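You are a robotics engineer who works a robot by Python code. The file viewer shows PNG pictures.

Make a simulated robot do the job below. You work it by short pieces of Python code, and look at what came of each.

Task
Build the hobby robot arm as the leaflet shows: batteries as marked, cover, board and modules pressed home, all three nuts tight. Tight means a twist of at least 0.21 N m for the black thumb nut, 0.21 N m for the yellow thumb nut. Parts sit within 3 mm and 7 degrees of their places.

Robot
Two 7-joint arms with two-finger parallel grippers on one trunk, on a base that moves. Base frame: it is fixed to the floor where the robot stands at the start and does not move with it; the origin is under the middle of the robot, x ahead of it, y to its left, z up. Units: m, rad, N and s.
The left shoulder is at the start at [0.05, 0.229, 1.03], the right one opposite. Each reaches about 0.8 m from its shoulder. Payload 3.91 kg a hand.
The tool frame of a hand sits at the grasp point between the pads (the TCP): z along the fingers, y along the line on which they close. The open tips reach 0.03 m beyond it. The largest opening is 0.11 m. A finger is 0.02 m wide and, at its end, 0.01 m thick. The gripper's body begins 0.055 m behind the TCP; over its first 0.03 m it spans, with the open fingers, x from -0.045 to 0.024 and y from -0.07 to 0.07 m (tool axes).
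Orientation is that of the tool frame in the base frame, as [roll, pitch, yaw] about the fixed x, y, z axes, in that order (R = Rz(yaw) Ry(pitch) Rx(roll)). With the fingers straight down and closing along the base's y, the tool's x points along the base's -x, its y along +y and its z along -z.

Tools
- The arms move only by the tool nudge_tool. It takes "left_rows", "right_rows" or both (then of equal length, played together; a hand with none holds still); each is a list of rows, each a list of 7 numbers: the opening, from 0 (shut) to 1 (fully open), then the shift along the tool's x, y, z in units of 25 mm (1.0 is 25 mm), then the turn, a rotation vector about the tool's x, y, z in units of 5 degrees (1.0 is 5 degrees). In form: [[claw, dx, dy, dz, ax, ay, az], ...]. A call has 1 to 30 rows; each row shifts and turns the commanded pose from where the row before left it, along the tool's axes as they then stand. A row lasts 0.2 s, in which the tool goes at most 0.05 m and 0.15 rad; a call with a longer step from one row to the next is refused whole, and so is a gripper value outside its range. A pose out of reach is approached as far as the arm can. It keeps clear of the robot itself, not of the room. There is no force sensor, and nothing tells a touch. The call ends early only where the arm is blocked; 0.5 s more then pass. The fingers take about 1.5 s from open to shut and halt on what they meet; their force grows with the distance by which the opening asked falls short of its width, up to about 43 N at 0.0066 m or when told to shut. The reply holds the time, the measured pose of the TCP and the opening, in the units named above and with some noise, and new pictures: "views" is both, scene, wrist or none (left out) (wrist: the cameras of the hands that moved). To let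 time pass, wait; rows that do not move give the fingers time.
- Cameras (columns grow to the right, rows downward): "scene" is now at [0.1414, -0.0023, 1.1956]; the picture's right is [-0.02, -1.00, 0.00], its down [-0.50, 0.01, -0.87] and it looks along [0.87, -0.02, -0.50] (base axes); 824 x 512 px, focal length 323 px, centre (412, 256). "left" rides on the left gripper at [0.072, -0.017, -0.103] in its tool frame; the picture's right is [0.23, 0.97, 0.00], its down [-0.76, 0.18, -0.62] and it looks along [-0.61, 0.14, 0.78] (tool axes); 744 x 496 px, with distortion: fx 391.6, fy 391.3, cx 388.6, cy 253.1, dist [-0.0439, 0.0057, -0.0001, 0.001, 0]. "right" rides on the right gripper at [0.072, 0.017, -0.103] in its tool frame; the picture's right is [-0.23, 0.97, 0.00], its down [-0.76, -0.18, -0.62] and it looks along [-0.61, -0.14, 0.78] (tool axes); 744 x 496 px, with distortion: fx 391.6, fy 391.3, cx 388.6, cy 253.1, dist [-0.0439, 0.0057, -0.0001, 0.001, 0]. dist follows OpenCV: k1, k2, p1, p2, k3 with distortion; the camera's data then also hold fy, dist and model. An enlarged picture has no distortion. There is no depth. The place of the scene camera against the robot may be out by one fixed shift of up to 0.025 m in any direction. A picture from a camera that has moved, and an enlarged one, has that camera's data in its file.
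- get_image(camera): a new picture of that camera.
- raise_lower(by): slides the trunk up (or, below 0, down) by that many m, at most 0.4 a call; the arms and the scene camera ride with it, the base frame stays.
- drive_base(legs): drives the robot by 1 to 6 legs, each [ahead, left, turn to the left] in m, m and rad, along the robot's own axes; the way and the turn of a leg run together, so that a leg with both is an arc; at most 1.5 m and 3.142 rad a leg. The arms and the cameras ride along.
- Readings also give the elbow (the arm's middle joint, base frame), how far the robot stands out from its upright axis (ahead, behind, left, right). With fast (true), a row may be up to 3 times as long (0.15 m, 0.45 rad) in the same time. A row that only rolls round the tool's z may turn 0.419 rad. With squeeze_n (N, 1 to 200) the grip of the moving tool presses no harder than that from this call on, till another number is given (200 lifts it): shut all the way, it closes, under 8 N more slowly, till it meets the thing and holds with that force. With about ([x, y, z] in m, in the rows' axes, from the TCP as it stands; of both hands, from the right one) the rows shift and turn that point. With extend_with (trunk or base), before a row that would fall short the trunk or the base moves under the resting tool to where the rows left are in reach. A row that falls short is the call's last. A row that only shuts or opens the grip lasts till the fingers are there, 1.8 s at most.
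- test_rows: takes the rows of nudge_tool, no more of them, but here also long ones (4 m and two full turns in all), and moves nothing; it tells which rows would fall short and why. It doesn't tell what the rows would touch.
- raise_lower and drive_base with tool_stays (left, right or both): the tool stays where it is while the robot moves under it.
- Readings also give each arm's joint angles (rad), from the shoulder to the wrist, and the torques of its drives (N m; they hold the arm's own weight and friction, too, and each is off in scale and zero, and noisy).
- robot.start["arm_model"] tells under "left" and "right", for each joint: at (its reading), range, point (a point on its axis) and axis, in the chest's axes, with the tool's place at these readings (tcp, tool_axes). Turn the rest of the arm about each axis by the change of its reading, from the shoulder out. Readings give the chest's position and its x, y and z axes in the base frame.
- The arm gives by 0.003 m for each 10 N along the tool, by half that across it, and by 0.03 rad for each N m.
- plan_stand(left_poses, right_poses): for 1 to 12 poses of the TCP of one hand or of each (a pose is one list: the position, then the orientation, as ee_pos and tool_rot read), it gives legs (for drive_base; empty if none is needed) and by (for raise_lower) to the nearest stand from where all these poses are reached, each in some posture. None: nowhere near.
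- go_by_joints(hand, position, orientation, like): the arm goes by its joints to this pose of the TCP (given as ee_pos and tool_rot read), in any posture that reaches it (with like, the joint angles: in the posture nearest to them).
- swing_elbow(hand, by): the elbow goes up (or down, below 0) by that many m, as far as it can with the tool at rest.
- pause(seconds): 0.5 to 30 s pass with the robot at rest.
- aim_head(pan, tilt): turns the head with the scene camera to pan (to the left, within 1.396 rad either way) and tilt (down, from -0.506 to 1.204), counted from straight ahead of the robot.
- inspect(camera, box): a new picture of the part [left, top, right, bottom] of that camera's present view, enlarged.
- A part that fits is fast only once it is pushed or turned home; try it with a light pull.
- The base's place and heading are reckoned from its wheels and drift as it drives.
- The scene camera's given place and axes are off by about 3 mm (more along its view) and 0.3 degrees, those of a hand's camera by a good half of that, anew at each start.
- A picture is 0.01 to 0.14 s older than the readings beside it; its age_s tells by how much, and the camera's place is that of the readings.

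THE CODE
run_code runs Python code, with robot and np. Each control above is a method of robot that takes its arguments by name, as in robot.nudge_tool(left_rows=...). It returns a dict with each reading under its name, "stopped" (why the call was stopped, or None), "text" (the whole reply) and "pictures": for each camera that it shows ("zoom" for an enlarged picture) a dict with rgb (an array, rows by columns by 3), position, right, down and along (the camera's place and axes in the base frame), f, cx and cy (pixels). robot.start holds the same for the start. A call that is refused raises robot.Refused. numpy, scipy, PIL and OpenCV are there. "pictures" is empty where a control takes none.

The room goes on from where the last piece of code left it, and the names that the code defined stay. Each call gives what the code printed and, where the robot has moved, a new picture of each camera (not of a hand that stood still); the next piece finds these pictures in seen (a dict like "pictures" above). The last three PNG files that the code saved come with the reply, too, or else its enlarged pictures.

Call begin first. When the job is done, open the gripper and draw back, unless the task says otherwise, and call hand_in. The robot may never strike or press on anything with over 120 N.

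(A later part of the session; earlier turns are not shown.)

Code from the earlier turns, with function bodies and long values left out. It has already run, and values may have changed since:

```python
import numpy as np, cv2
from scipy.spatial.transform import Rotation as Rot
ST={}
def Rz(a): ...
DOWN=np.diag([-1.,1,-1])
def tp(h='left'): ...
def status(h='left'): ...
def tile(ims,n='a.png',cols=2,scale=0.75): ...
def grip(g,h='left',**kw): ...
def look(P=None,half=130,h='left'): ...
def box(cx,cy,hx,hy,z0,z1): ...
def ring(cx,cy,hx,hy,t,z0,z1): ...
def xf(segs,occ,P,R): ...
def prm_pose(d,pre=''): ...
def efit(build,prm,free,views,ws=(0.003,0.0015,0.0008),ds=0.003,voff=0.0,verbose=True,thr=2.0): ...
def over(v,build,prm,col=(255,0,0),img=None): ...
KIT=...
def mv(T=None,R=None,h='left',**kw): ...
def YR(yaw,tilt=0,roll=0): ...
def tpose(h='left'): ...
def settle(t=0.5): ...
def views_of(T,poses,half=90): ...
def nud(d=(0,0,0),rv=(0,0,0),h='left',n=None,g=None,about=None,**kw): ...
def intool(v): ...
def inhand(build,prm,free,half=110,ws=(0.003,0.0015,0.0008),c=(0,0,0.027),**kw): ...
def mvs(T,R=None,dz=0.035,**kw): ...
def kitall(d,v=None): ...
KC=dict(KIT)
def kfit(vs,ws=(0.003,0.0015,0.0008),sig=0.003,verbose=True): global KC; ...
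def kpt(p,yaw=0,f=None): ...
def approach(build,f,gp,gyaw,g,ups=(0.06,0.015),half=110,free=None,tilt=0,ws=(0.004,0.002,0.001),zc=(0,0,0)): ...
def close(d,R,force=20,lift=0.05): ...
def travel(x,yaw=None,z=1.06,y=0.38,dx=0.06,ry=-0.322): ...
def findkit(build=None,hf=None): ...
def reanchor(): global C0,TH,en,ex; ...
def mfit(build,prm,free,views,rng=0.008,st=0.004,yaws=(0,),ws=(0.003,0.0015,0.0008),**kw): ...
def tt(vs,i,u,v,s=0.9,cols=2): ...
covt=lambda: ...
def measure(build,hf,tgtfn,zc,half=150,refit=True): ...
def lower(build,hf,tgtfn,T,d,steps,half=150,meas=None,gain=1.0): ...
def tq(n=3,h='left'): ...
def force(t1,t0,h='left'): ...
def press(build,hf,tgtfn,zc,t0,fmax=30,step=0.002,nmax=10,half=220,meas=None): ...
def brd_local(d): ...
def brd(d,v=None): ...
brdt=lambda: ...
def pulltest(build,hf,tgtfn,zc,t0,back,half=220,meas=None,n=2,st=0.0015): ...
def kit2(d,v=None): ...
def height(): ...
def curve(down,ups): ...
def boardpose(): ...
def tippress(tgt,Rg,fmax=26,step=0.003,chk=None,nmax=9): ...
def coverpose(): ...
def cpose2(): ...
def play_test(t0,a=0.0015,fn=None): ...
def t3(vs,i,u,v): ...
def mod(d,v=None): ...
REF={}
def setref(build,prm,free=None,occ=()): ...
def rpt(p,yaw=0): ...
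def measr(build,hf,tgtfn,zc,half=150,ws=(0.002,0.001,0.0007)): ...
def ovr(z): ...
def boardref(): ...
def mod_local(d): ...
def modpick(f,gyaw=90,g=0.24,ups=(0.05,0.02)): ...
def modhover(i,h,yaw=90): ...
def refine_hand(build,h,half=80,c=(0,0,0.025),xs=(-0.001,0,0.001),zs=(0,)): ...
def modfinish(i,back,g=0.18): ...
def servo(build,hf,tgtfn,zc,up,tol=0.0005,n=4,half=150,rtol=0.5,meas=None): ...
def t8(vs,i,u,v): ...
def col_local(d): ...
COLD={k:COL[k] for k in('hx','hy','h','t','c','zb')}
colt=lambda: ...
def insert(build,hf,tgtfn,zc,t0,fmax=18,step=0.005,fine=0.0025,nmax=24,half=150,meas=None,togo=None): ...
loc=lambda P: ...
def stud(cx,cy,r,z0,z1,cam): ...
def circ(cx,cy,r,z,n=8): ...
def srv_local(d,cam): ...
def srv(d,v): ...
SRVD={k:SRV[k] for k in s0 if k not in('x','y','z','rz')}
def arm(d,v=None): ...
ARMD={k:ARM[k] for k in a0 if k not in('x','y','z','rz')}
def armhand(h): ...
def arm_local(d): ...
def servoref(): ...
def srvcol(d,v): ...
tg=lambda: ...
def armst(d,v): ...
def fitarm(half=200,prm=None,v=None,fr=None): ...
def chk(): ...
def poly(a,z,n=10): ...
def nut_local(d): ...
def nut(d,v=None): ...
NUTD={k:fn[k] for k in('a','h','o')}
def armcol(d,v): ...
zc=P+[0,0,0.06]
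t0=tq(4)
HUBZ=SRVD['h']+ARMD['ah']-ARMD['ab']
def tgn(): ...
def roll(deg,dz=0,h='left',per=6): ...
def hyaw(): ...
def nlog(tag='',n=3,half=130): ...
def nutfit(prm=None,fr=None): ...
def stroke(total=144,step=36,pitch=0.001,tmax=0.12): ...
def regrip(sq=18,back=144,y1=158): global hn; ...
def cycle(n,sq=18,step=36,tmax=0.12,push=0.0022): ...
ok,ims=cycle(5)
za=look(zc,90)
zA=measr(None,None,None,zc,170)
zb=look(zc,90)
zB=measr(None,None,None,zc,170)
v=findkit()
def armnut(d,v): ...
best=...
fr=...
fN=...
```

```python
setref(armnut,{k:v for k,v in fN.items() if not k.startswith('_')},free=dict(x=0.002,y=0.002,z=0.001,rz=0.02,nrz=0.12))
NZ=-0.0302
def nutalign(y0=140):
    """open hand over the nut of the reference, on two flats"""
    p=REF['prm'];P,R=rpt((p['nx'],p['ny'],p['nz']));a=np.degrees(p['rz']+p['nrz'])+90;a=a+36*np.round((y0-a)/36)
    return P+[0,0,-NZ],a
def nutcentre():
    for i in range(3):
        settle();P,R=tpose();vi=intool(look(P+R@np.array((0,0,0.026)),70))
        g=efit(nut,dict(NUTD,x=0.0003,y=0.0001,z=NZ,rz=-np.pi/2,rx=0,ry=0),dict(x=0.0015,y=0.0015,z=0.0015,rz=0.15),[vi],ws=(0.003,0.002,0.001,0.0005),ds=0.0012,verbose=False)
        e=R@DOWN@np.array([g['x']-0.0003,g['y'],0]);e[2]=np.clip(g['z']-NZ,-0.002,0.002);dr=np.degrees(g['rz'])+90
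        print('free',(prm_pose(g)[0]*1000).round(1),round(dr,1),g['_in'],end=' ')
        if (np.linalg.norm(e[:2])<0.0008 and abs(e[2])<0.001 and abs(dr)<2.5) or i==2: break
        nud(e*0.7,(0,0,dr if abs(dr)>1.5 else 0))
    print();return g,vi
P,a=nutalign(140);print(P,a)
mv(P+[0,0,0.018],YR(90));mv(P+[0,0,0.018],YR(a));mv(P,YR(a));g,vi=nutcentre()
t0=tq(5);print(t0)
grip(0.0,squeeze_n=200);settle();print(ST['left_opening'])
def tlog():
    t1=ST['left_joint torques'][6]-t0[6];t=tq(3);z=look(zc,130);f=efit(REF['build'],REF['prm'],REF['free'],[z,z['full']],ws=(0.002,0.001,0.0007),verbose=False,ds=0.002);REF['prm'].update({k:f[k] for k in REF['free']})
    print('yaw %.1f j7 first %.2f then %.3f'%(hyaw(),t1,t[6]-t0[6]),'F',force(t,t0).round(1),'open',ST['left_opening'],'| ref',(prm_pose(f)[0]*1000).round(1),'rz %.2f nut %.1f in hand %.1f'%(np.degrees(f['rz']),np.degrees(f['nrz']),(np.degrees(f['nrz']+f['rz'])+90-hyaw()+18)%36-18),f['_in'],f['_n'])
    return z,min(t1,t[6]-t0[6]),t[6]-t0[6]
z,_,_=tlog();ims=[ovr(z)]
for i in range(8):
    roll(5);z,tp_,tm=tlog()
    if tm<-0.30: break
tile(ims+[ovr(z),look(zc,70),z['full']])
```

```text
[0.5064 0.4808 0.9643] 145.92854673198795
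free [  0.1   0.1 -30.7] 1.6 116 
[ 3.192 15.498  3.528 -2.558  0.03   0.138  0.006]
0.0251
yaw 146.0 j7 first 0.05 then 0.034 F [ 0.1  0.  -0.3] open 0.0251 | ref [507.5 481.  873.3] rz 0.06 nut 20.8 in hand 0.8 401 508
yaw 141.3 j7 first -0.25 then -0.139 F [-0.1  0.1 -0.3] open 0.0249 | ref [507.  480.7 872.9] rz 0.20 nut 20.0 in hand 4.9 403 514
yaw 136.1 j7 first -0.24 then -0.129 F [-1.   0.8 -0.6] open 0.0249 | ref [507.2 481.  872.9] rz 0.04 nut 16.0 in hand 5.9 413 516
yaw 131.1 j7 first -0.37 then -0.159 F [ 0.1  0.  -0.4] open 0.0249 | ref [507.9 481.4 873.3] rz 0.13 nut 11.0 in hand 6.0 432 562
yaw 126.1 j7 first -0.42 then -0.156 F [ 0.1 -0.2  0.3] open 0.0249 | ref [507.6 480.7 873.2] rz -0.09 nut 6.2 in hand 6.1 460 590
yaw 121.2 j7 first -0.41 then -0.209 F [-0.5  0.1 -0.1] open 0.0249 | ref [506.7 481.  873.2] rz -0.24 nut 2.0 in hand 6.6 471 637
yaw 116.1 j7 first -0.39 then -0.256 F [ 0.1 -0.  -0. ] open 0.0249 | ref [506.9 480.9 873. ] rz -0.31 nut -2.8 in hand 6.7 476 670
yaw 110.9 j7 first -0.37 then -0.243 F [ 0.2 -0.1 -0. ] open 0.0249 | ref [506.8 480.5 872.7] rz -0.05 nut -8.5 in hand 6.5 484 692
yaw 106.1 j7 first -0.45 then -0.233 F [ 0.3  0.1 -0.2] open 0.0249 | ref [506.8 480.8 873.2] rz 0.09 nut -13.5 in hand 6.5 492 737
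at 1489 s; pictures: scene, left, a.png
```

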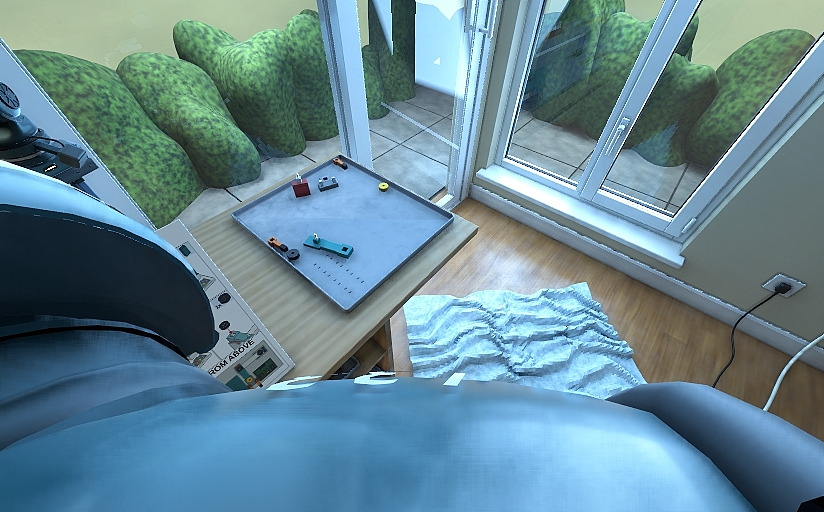

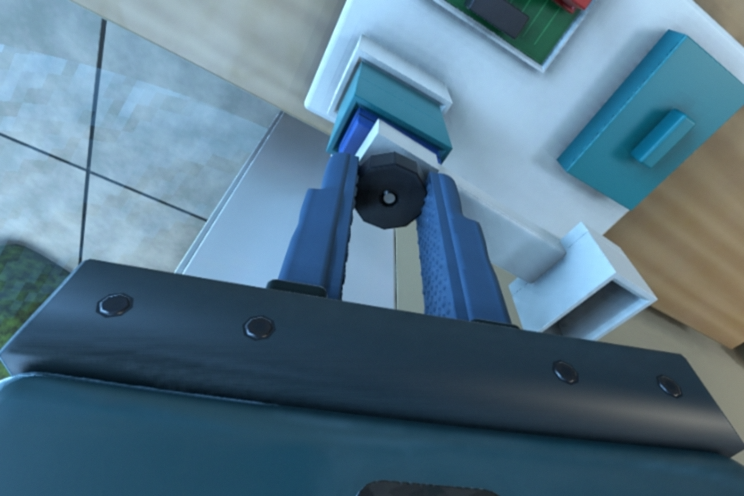

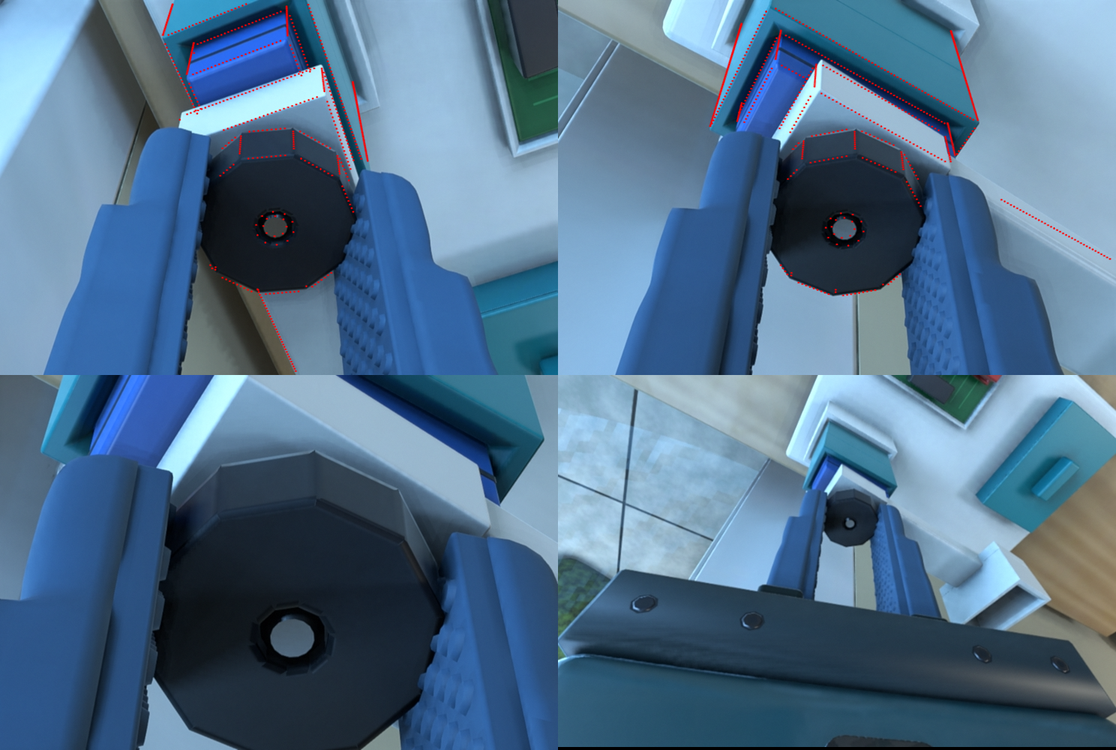

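```python
for i in range(10):
    roll(5);z,tp_,tm=tlog()
    lag=(np.degrees(REF['prm']['nrz']+REF['prm']['rz'])+90-hyaw()+18)%36-18
    if tm<-0.36 or lag>10 or REF['prm']['rz']<np.radians(-1.5): break
tile([ovr(z),look(zc,70),z['full']])
```

```text
yaw 101.4 j7 first -0.50 then -0.283 F [ 0.2 -0.  -0.4] open 0.0249 | ref [507.3 481.1 872.8] rz -0.14 nut -18.1 in hand 6.3 515 789
yaw 96.2 j7 first -0.45 then -0.299 F [ 0.2  0.  -0.2] open 0.0249 | ref [507.3 481.1 873.3] rz 0.02 nut -23.4 in hand 6.4 511 847
yaw 91.2 j7 first -0.44 then -0.253 F [ 0.1 -0.1 -0.2] open 0.0249 | ref [507.2 480.8 872.4] rz -0.07 nut -27.5 in hand 7.2 437 741
yaw 86.2 j7 first -0.49 then -0.289 F [-0.2 -0.   0.3] open 0.0249 | ref [506.5 481.2 872.3] rz -0.23 nut -31.9 in hand 7.7 427 711
yaw 81.1 j7 first -0.56 then -0.293 F [ 0.1 -0.   0.1] open 0.0249 | ref [507.5 480.5 872.5] rz -0.39 nut -36.8 in hand 7.7 411 695
yaw 76.3 j7 first -0.56 then -0.296 F [0.2 0.1 0. ] open 0.0249 | ref [507.2 480.9 872.7] rz -0.53 nut -41.1 in hand 8.1 409 683
yaw 71.3 j7 first -0.44 then -0.299 F [-0.6 -0.6 -4.1] open 0.0249 | ref [506.6 481.1 873.2] rz -0.87 nut -45.8 in hand 8.0 391 681
yaw 66.4 j7 first -0.51 then -0.336 F [ 0.  -0.3 -2.6] open 0.0249 | ref [506.7 481.2 873.9] rz -0.94 nut -50.7 in hand 8.0 362 687
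yaw 61.2 j7 first -0.60 then -0.356 F [ 0.1 -0.4 -2. ] open 0.0249 | ref [506.6 480.8 873.8] rz -2.95 nut -54.7 in hand 7.1 414 666
at 1508 s; pictures: scene, left, a.png
```

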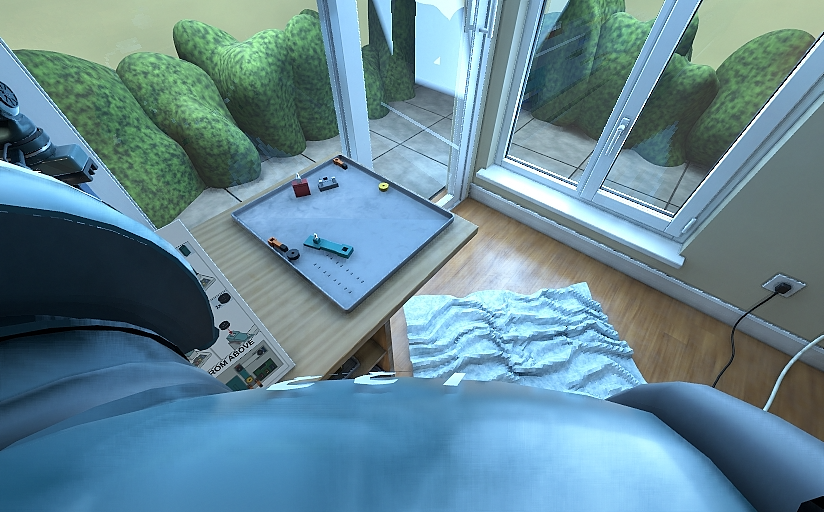

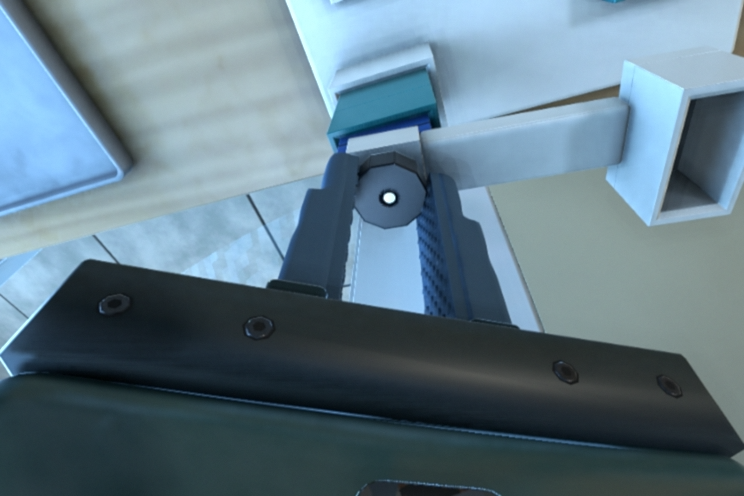

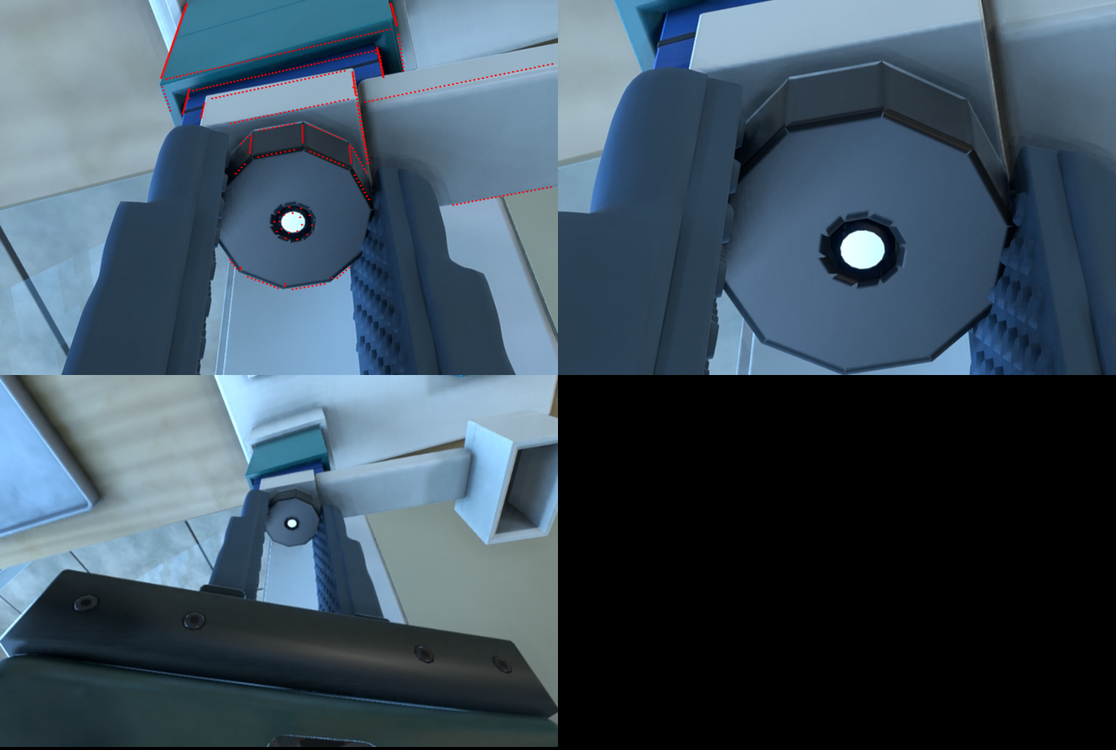

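```python
roll(-4);z,_,_=tlog()
grip(0.34);settle();tt0=tq(4);print(tt0-t0)
# free-roll baseline of the wrist torque
nud((0,0,0.025),n=2);settle()
for i in range(3):
    roll(5);a=ST['left_joint torques'][6]-t0[6];print('free first %.2f then %.3f'%(a,tq(3)[6]-t0[6]))
mvs((0.47,0.43,1.02),YR(90));v=findkit()
fr=dict(x=0.002,y=0.002,z=0.001,rz=0.03,az=0.001,ary=0.02,arz=0.01,nz=0.001,nrz=0.1,cz=0.001)
w=look(zc+[-0.03,0,-0.02],200)
fN=efit(armnut,REF['prm'],fr,[w,w['full']],ws=(0.002,0.001,0.0006),ds=0.0015)
print(kpt((KIT['sx'],KIT['sy'],0.070))[0])
tile([over(v,kitall,KC),over(w,armnut,fN)])
```

```text
yaw 64.5 j7 first 0.28 then 0.091 F [ 0.   0.2 -2.2] open 0.0249 | ref [506.2 480.3 874.4] rz -1.54 nut -54.5 in hand 5.5 545 668
[ 0.2305 -0.233  -0.098   0.0155 -0.02   -0.0355  0.0515]
free first 0.01 then 0.024
free first -0.01 then -0.019
free first 0.02 then 0.017
fit 221/269 med 0.13 | x=422.77(0.05) y=434.71(0.07) z=802.97(0.13) rz=0.77(0.04)
fit 450/504 med 0.10 | x=506.77(0.06) y=480.35(0.15) z=873.04(0.61) rz=-0.90(0.32) az=38.29(0.60) ary=-0.19(0.38) arz=-1.48(0.39) nz=61.28(1.00) nrz=-54.45(5.73) cz=-71.01(0.61)
[0.5068 0.4806 0.873 ]
at 1523 s; pictures: scene, left, a.png
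```

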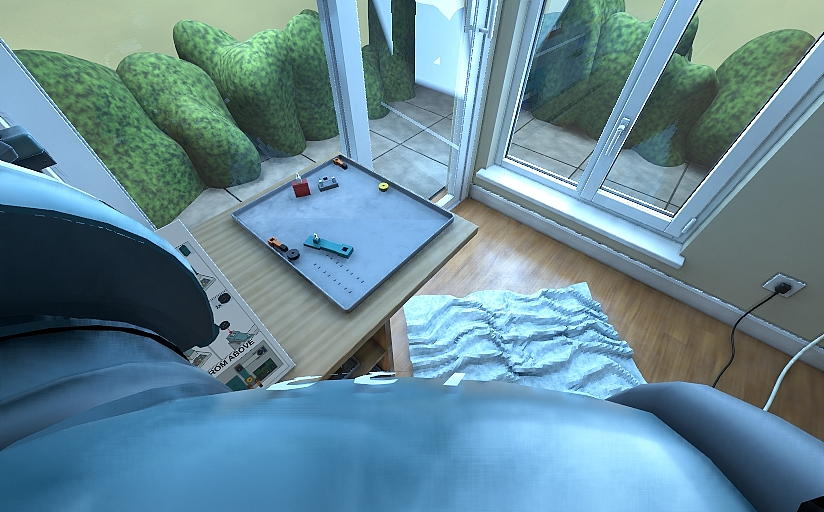

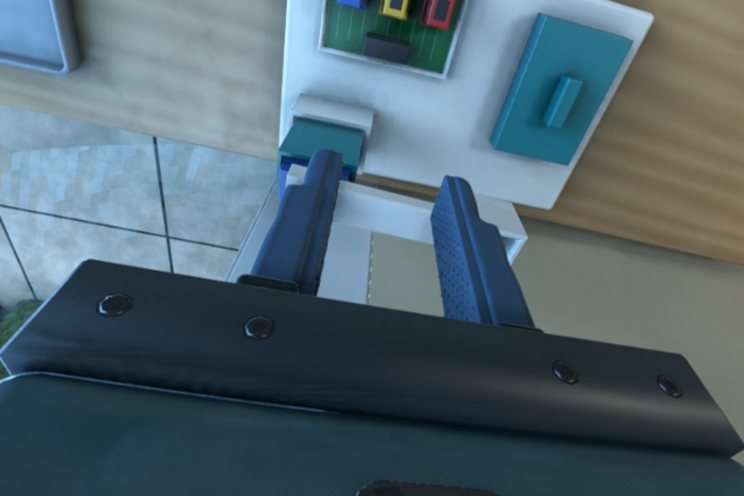

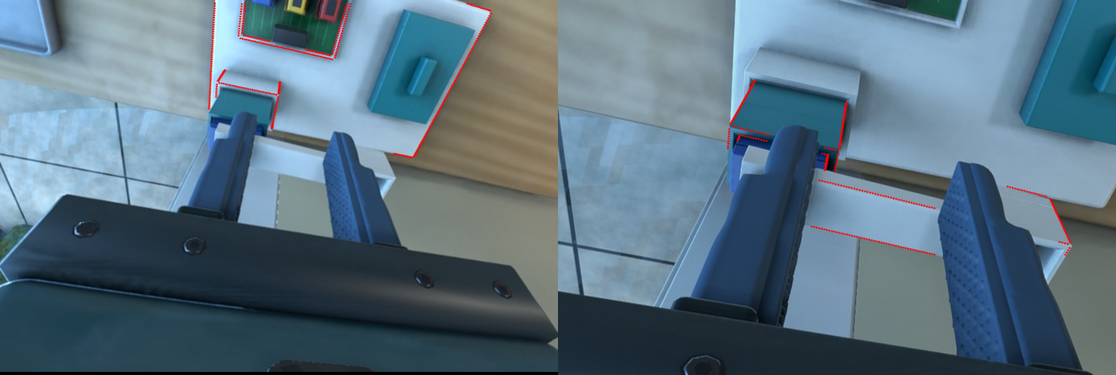

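```python
grip(0.12);p=REF['prm'];P=np.array([fN['x'],fN['y'],fN['z']+fN['nz']+NUTD['h']+0.031])
mvs(P+[0,0,0.03],YR(90));tippress(P,YR(90),fmax=22)
grip(0.9)
vs=views_of(zc+[-0.045,0,-0.02],[((0.465,0.465,1.03),YR(90)),((0.47,0.43,0.995),YR(90)),((0.445,0.45,1.01),YR(60))],half=210)
fr=dict(x=0.002,y=0.002,z=0.001,rz=0.03,az=0.001,ary=0.02,arz=0.03,nz=0.001,nrz=0.1,cz=0.001,ax=0.0003,ay=0.0003)
fN=efit(armnut,fN,fr,vs,ws=(0.003,0.002,0.001,0.0006),ds=0.002,voff=0.0007)
kfit([w['full'] for w in vs])
tile([over(w,armnut,fN) for w in fN['_views']])
```

```text
3.0 [ 0.3  0.2 -0.5] 974.7 | 6.0 [0.6 0.1 2.1] 973.5 | 9.0 [ 0.6 -0.6  7.3] 973.5 | 12.0 [ 1.1 -0.7 12. ] 973.4 | 15.0 [ 1.2 -0.7 16.5] 973.4 | 18.0 [ 2.3 -1.3 21.3] 973.4 | 21.0 [ 2.5 -1.8 26.2] 973.4 | 
fit 1365/1598 med 0.12 | x=505.99(0.40) y=480.50(0.41) z=873.89(0.44) rz=0.87(0.14) az=39.19(0.29) ary=0.83(0.12) arz=-3.42(0.16) nz=61.58(0.26) nrz=-55.14(0.51) cz=-70.85(0.27) ax=-0.11(0.07) ay=-0.21(0.12)
fit 392/694 med 0.31 | x=422.63(0.05) y=435.53(0.06) z=802.49(0.10) rz=0.73(0.04)
at 1545 s; pictures: scene, left, a.png
```

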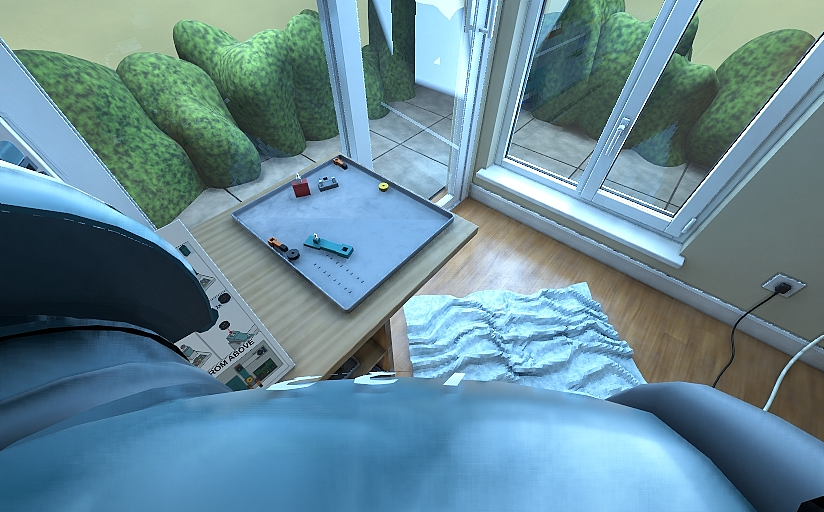

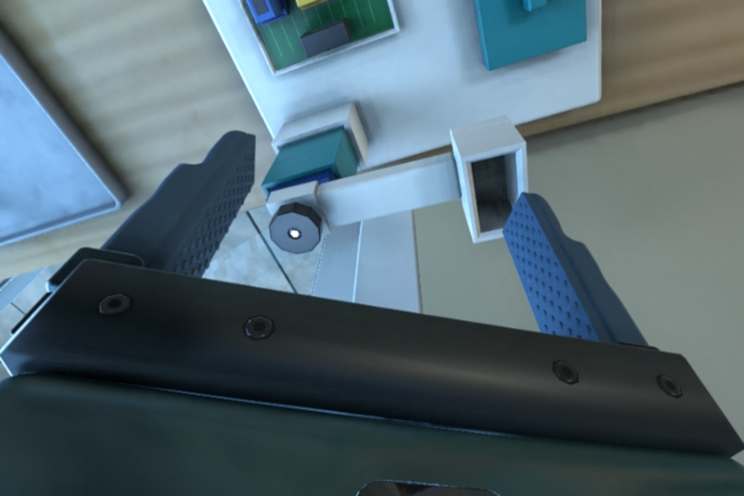

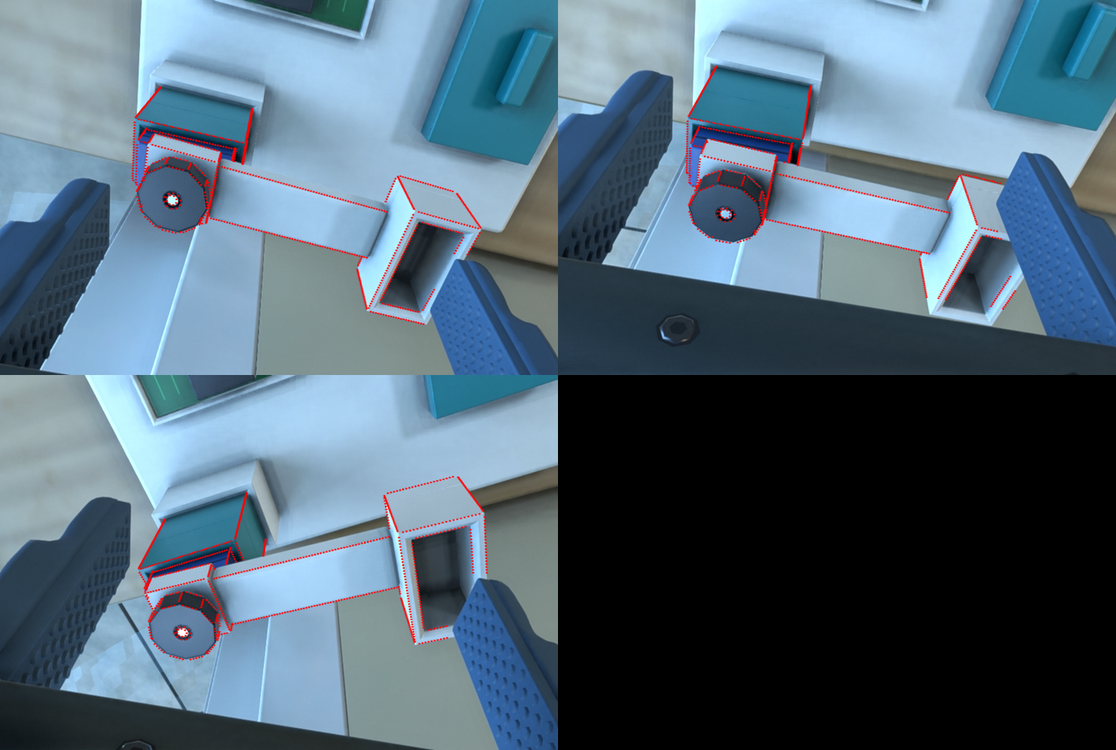

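```python
ARMP=dict(fN)
KC['extra']=KC['extra']+[box(KIT['sx'],KIT['sy'],0.015,0.015,0.12,0.142)]
mvs((0.47,0.42,1.04),YR(90));grip(0.4);v=findkit();reanchor()
travel(0.85,yaw=90,z=1.07,y=0.40)
RS=np.array([0.902,0.432,0.82])
mvs((0.90,0.40,0.97),YR(115));settle();v0=look(RS,110)
mvs((0.915,0.42,0.93),YR(148));settle();v1=look(RS,110)
status()
fs=mfit(srv,dict(SRVD,x=0.902,y=0.432,z=0.783,rz=np.radians(-32)),dict(x=0.003,y=0.003,z=0.002,rz=0.08),[v0,v1])
tile([over(v0,srv,fs),over(v1,srv,fs),v0['full'],v1['full']])
```

```text
fit 247/294 med 0.11 | x=422.25(0.05) y=434.26(0.06) z=804.11(0.13) rz=0.72(0.03)
robot at [ 0.4495 -0.3229  0.    ] 0.20023361248887084
travel q [0.363, 2.14, -1.058, 1.403, 2.267, -1.131, 0.641]
drive None dt 2.6 [ 0.8462 -0.3199  0.    ] 0.20323361248887084
left T [0.9156 0.4213 0.932 ] yaw 147.93 z [ 0.0002  0.0041 -1.    ] open 0.0442 q [0.103, 1.848, -1.018, 1.225, 2.286, -0.895, 1.607] clear (array([0.313, 0.308, 0.386]), array([0.793, 0.209, 1.298])) chest 1.2287
score 0.98
fit 221/251 med 0.12 | x=896.29(0.09) y=428.88(0.08) z=781.42(0.32) rz=-30.70(0.19)
at 1559 s; pictures: scene, right, left, a.png
```

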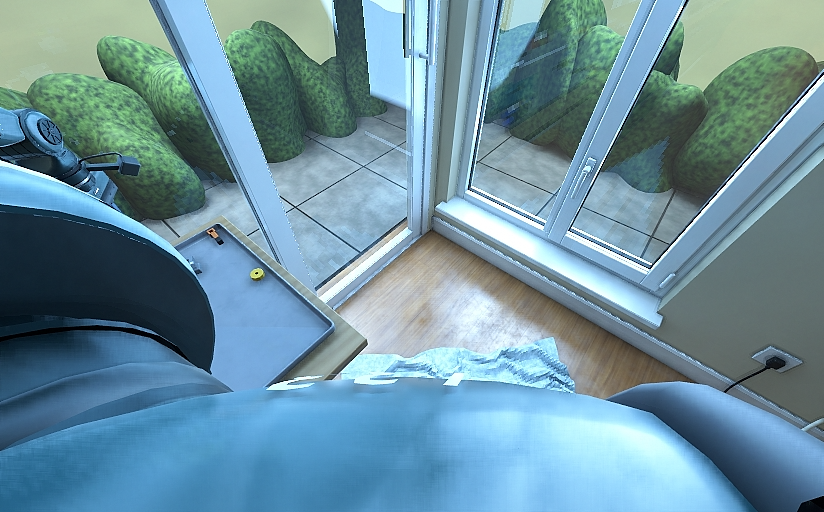

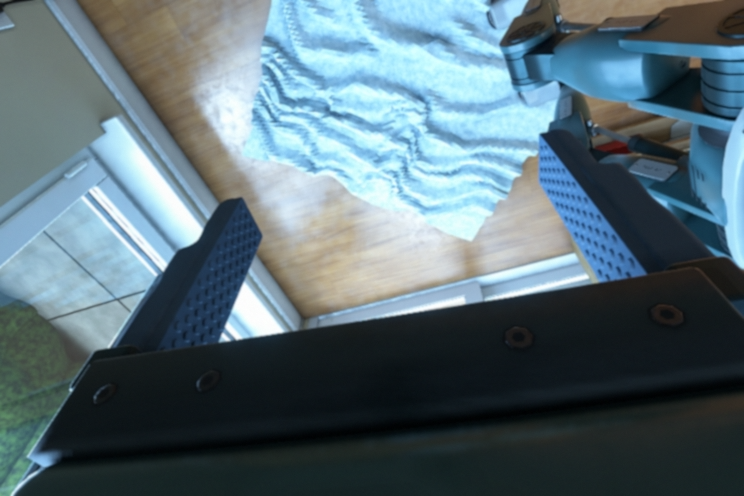

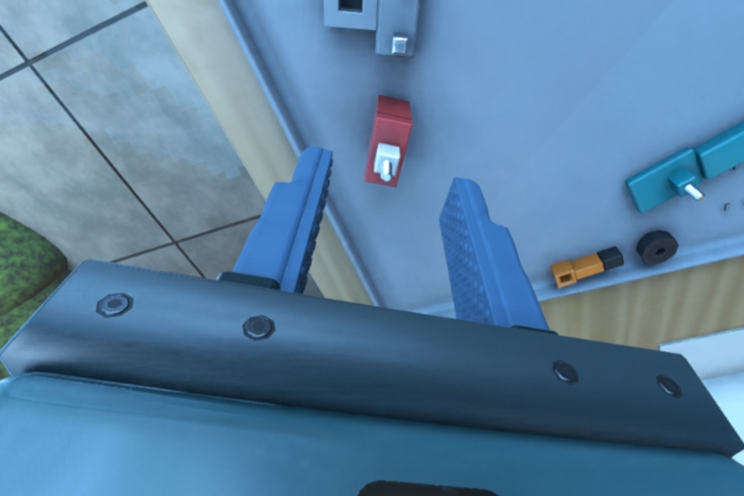

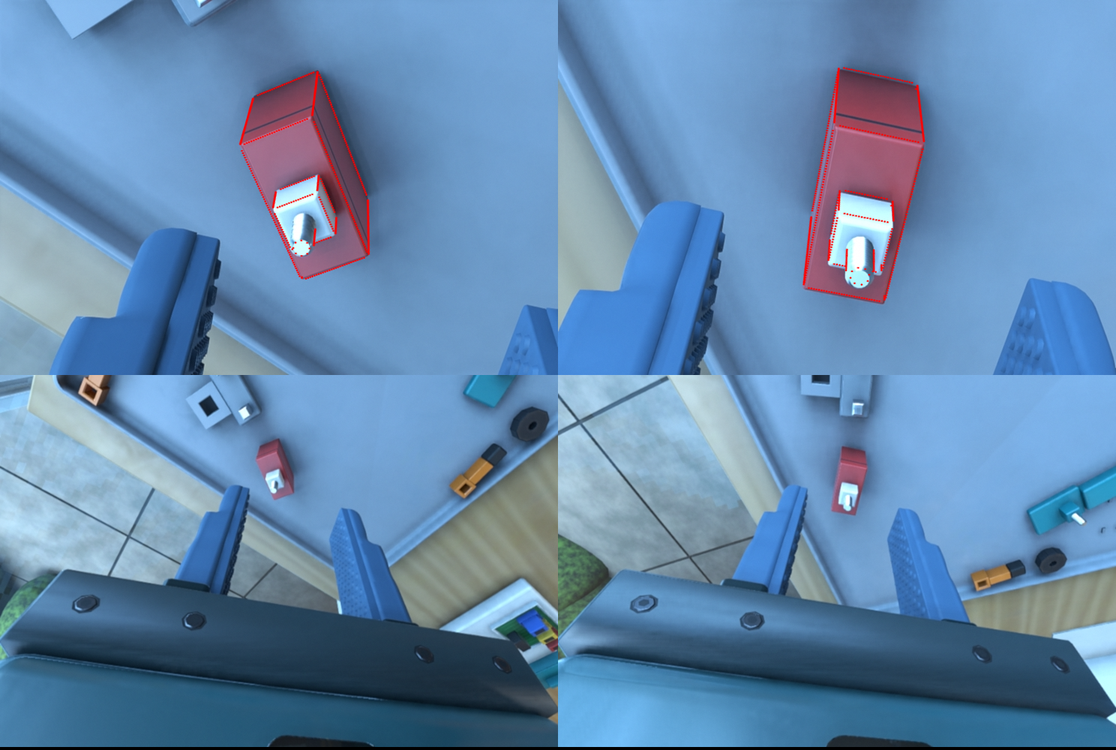

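```python
f,d,R,ims=approach(srv,fs,(0,0,SRVD['h']+0.0325),180,0.24,ups=(0.035,0.012),half=90,zc=(0,0,0.04))
print(d);assert np.linalg.norm(d[:2])<0.003
close(d,R,force=35,lift=0.06)
hs,vi=inhand(srv,dict(SRVD,x=0,y=0,z=-(SRVD['h']+0.0325),rz=-np.pi),dict(x=0.0015,y=0.0005,z=0.0015,rz=0.02,rx=0.01,ry=0.02),half=90,ws=(0.002,0.001,0.0006),c=(0,0,0.04),ds=0.0015)
tile(ims+[over(vi,srv,hs),look()])
```

```text
fit 111/117 med 0.06 | x=896.02(0.26) y=428.04(0.10) z=781.85(0.60) rz=-30.89(0.27)
fit 105/111 med 0.06 | x=895.98(0.29) y=428.92(0.11) z=782.54(0.57) rz=-30.94(0.28)
[ 0.     -0.0002 -0.012 ]
opening 0.0108 0.0108 [0.8948 0.4273 0.9169]
fit 78/81 med 0.06 | x=-0.10(0.48) y=-0.55(0.15) z=-75.05(0.89) rz=-179.76(0.48) rx=0.41(0.22) ry=0.31(0.68)
at 1567 s; pictures: scene, left, a.png
```

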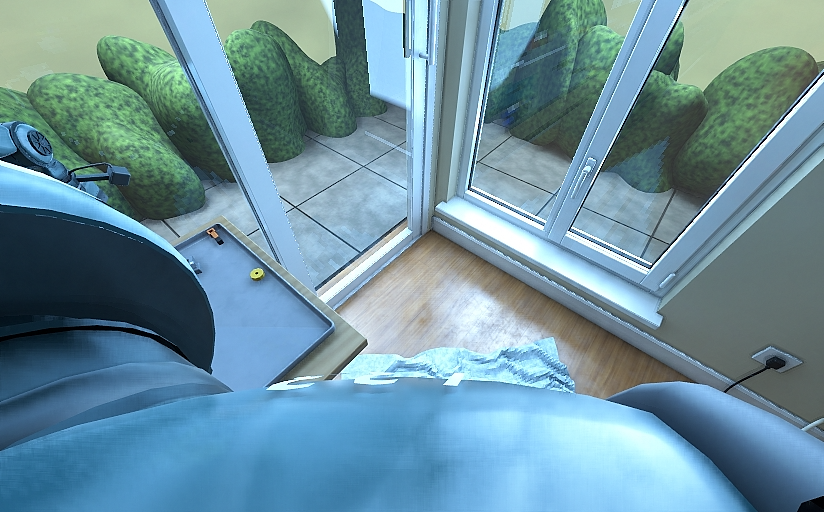

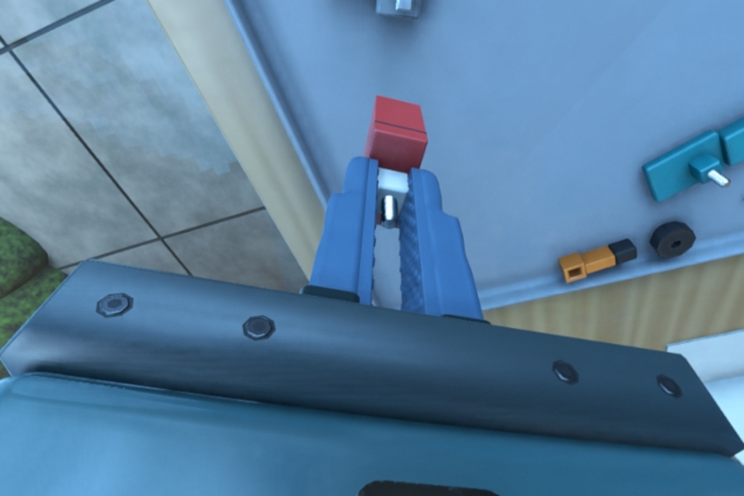

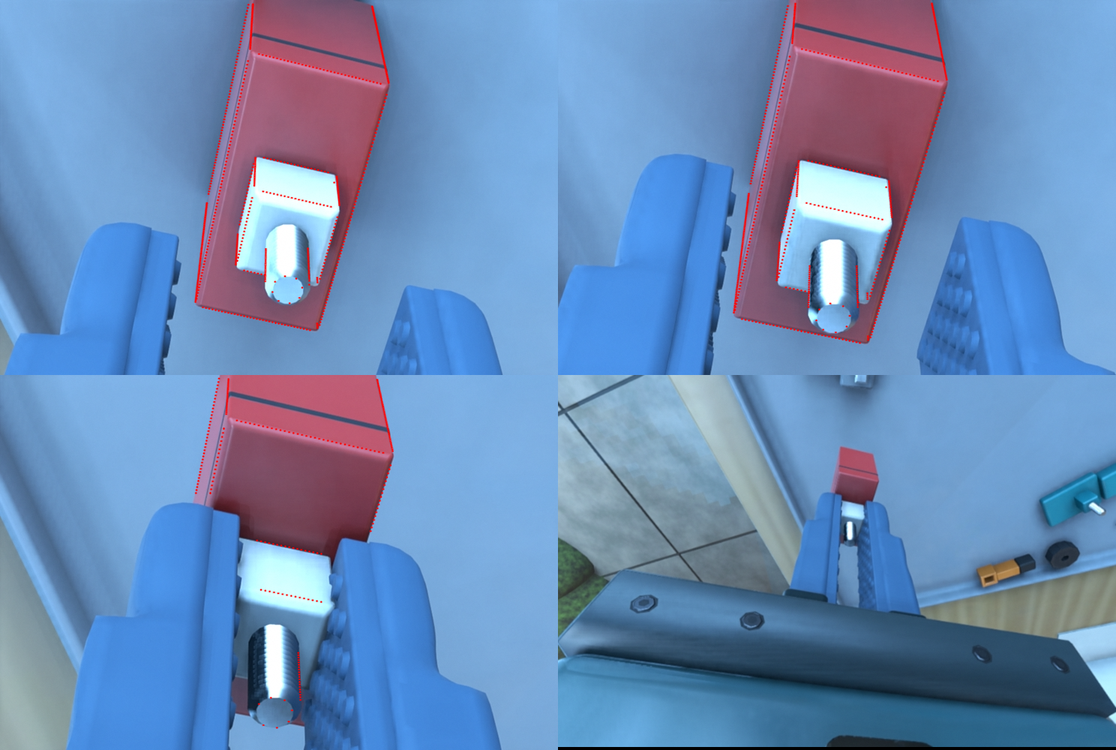

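```python
hs,vi=inhand(srv,hs,dict(x=0.0007,y=0.0005,z=0.0007,rz=0.01,rx=0.005,ry=0.01),half=120,ws=(0.001,0.0006,0.0004),c=(0,0,0.05),ds=0.0015)
travel(0.42,yaw=90,z=1.09,y=0.40)
v=findkit(srv,hs);reanchor()
L=ARMD['L']
def boxref(d,v):
    a,b=arm_local(ARMD);n,m=xf(*nut_local(NUTD),np.array([0,0,ARMD['ah']+0.0036]),Rz(d['nrz']))
    m=m+[box(0,0,0.008,0.008,0.01,0.031),box(0,0,0.0195,0.0098,-0.02,0.0045)]
    a,b=xf(a,b+m,np.array([-L,0,0]),np.eye(3));return xf(a,b,*prm_pose(d))
ya=KC['rz']+np.radians(-3.3)+np.pi
P,R=kpt((KIT['sx'],KIT['sy'],0.070+0.0393));P=P+Rz(ya)@[L,0,-0.0015]
setref(boxref,dict(x=P[0],y=P[1],z=P[2],rz=ya,rx=0,ry=np.radians(0.8),nrz=0),free=dict(x=0.002,y=0.002,z=0.001,rz=0.01,ry=0.005,rx=0.003))
zc=P+[0.015,0,0.045]
mvs((P[0],P[1]-0.01,1.08),YR(88));mvs((P[0],P[1],1.06),YR(88));settle()
SEAT=0.0085-SRVD['zb']
tgs=lambda: rpt((0,0,SEAT),90)
z,cur,d,rv=measr(srv,hs,tgs,zc,150)
status()
tile([over(v,kitall,KC),ovr(z),over(vi,srv,hs),z['full']])
```

```text
fit 121/124 med 0.05 | x=0.06(0.19) y=-0.60(0.12) z=-75.17(0.52) rz=-179.96(0.32) rx=0.54(0.15) ry=0.43(0.24)
travel q [0.403, 2.15, -1.026, 1.391, 2.236, -1.206, 0.658]
drive None dt 2.7 [ 0.4244 -0.3287  0.    ] 0.20423361248887084
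fit 266/338 med 0.18 | x=422.79(0.05) y=431.47(0.05) z=803.94(0.15) rz=1.08(0.03)
robot at [ 0.4229 -0.3264  0.    ] 0.2007369647297207
ref 377/526 [403.3 484.7 911.5] 177.69 | to go [ -2.74   1.49 -66.21] [-0.3  0.4 -0.4] | slip [-0.1 -0.1 -0.1] [-0.2  0.  -0.2] (161/180)
left T [0.4051 0.4832 1.0587] yaw 88.08 z [ 0.0055 -0.0032 -1.    ] open 0.0108 q [0.501, 1.909, -1.173, 0.84, 2.244, -1.335, 0.253] clear (array([0.245, 0.245, 0.277]), array([0.335, 0.196, 1.308])) chest 1.2294
at 1578 s; pictures: scene, right, left, a.png
```

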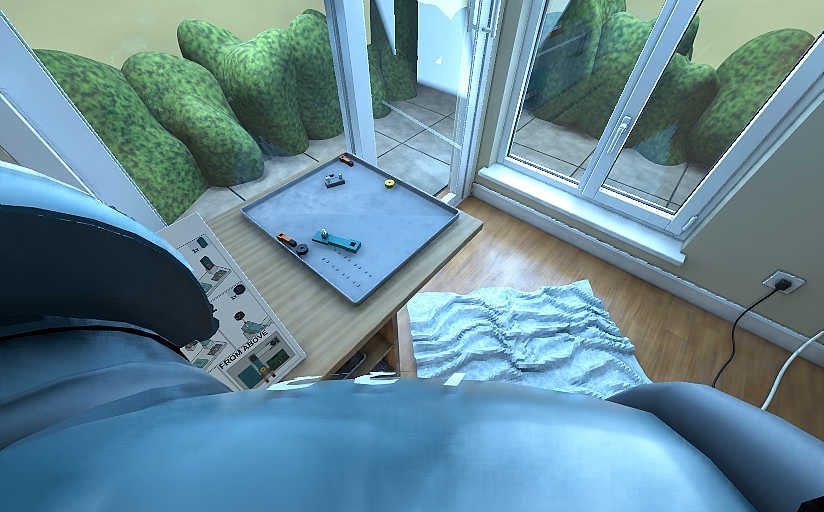

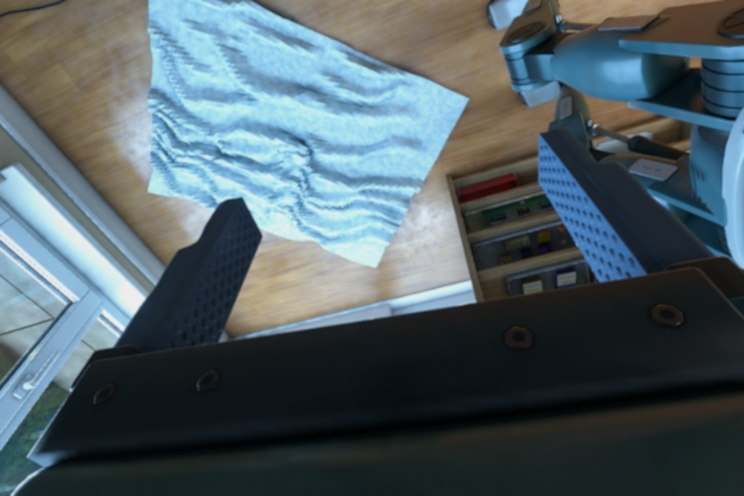

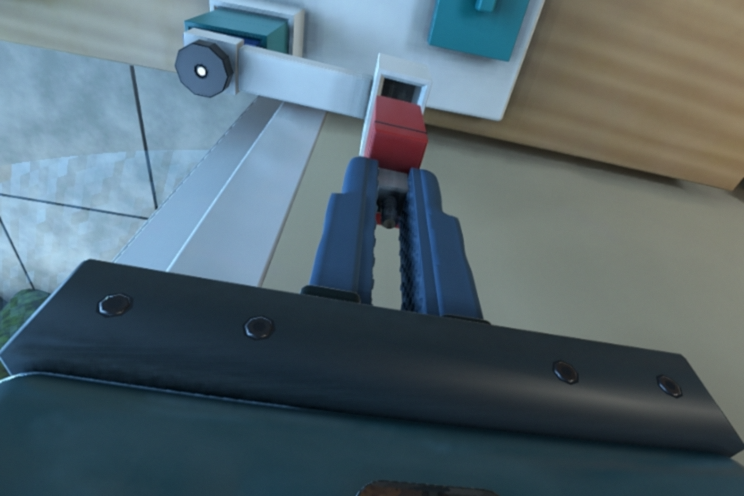

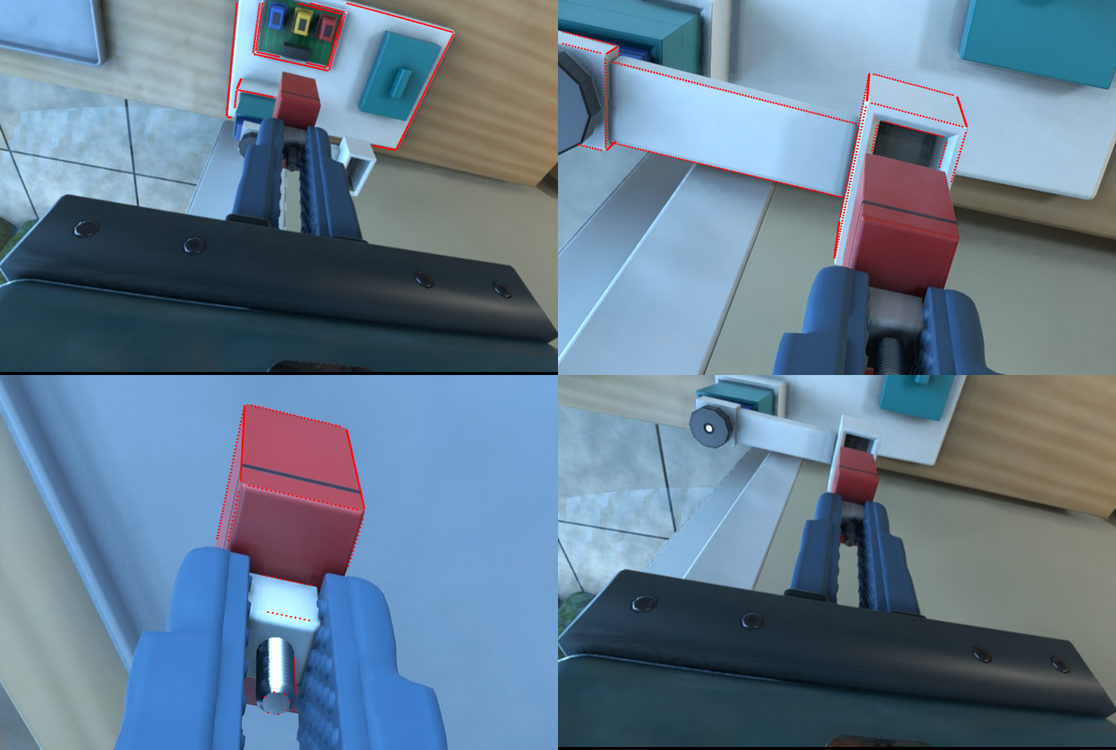

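```python
z,cur,d,rv=servo(srv,hs,tgs,zc,0.042,half=150,meas=measr,tol=0.0004)
t0=tq(4)
zs,d=lower(srv,hs,tgs,zc,d,(0.037,0.033),half=150,gain=0.6,meas=measr)
print(force(tq(),t0),REF['prm'])
tile([ovr(z),ovr(zs[-1]),look(zc+[-0.015,-0.015,-0.005],60),zs[-1]['full']])
```

```text
ref 376/526 [403.3 484.6 911.8] 177.8 | to go [ -2.71   1.4  -65.9 ] [-0.3  0.8 -0.3] | slip [-0.1 -0.1 -0.1] [-0.2  0.  -0.2] (161/180)
ref 363/470 [403.6 484.1 912.3] 177.89 | to go [ -0.39   0.29 -41.45] [-0.3  0.5 -0.2] | slip [-0.1 -0.  -0.2] [-0.1 -0.1 -0.3] (173/190)
ref 365/498 [402.5 484.7 912.8] 178.03 | to go [  0.29  -0.23 -41.7 ] [-0.5  0.2 -0.1] | slip [-0.1 -0.  -0.1] [-0.1 -0.  -0.1] (167/187)
ref 369/472 [403.  484.3 911.9] 177.57 | to go [ -0.26   0.68 -43.89] [ 0.2 -0.9 -0.4] | slip [-0.1 -0.  -0.1] [-0.1 -0.  -0.1] (166/189)
ref 360/429 [403.1 483.9 911.9] 177.47 | to go [  0.07   0.4  -36.53] [ 0.2 -1.4 -0.6] | slip [-0.1 -0.  -0.2] [-0.1 -0.1 -0.1] (168/190)
ref 358/415 [402.3 484.9 911.2] 177.47 | to go [  0.25   0.31 -33.22] [ 0.1 -1.6 -0.6] | slip [-0.1 -0.  -0.1] [-0.1 -0.  -0.1] (161/190)
[ 0.1581 -0.1677 -0.1349] {'x': np.float64(0.40226813109925597), 'y': np.float64(0.48488036442172866), 'z': np.float64(0.9112172854832106), 'rz': np.float64(3.097426057396799), 'rx': np.float64(0.0035315277685804627), 'ry': np.float64(0.016547621894573164), 'nrz': 0}
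at 1589 s; pictures: scene, left, a.png
```

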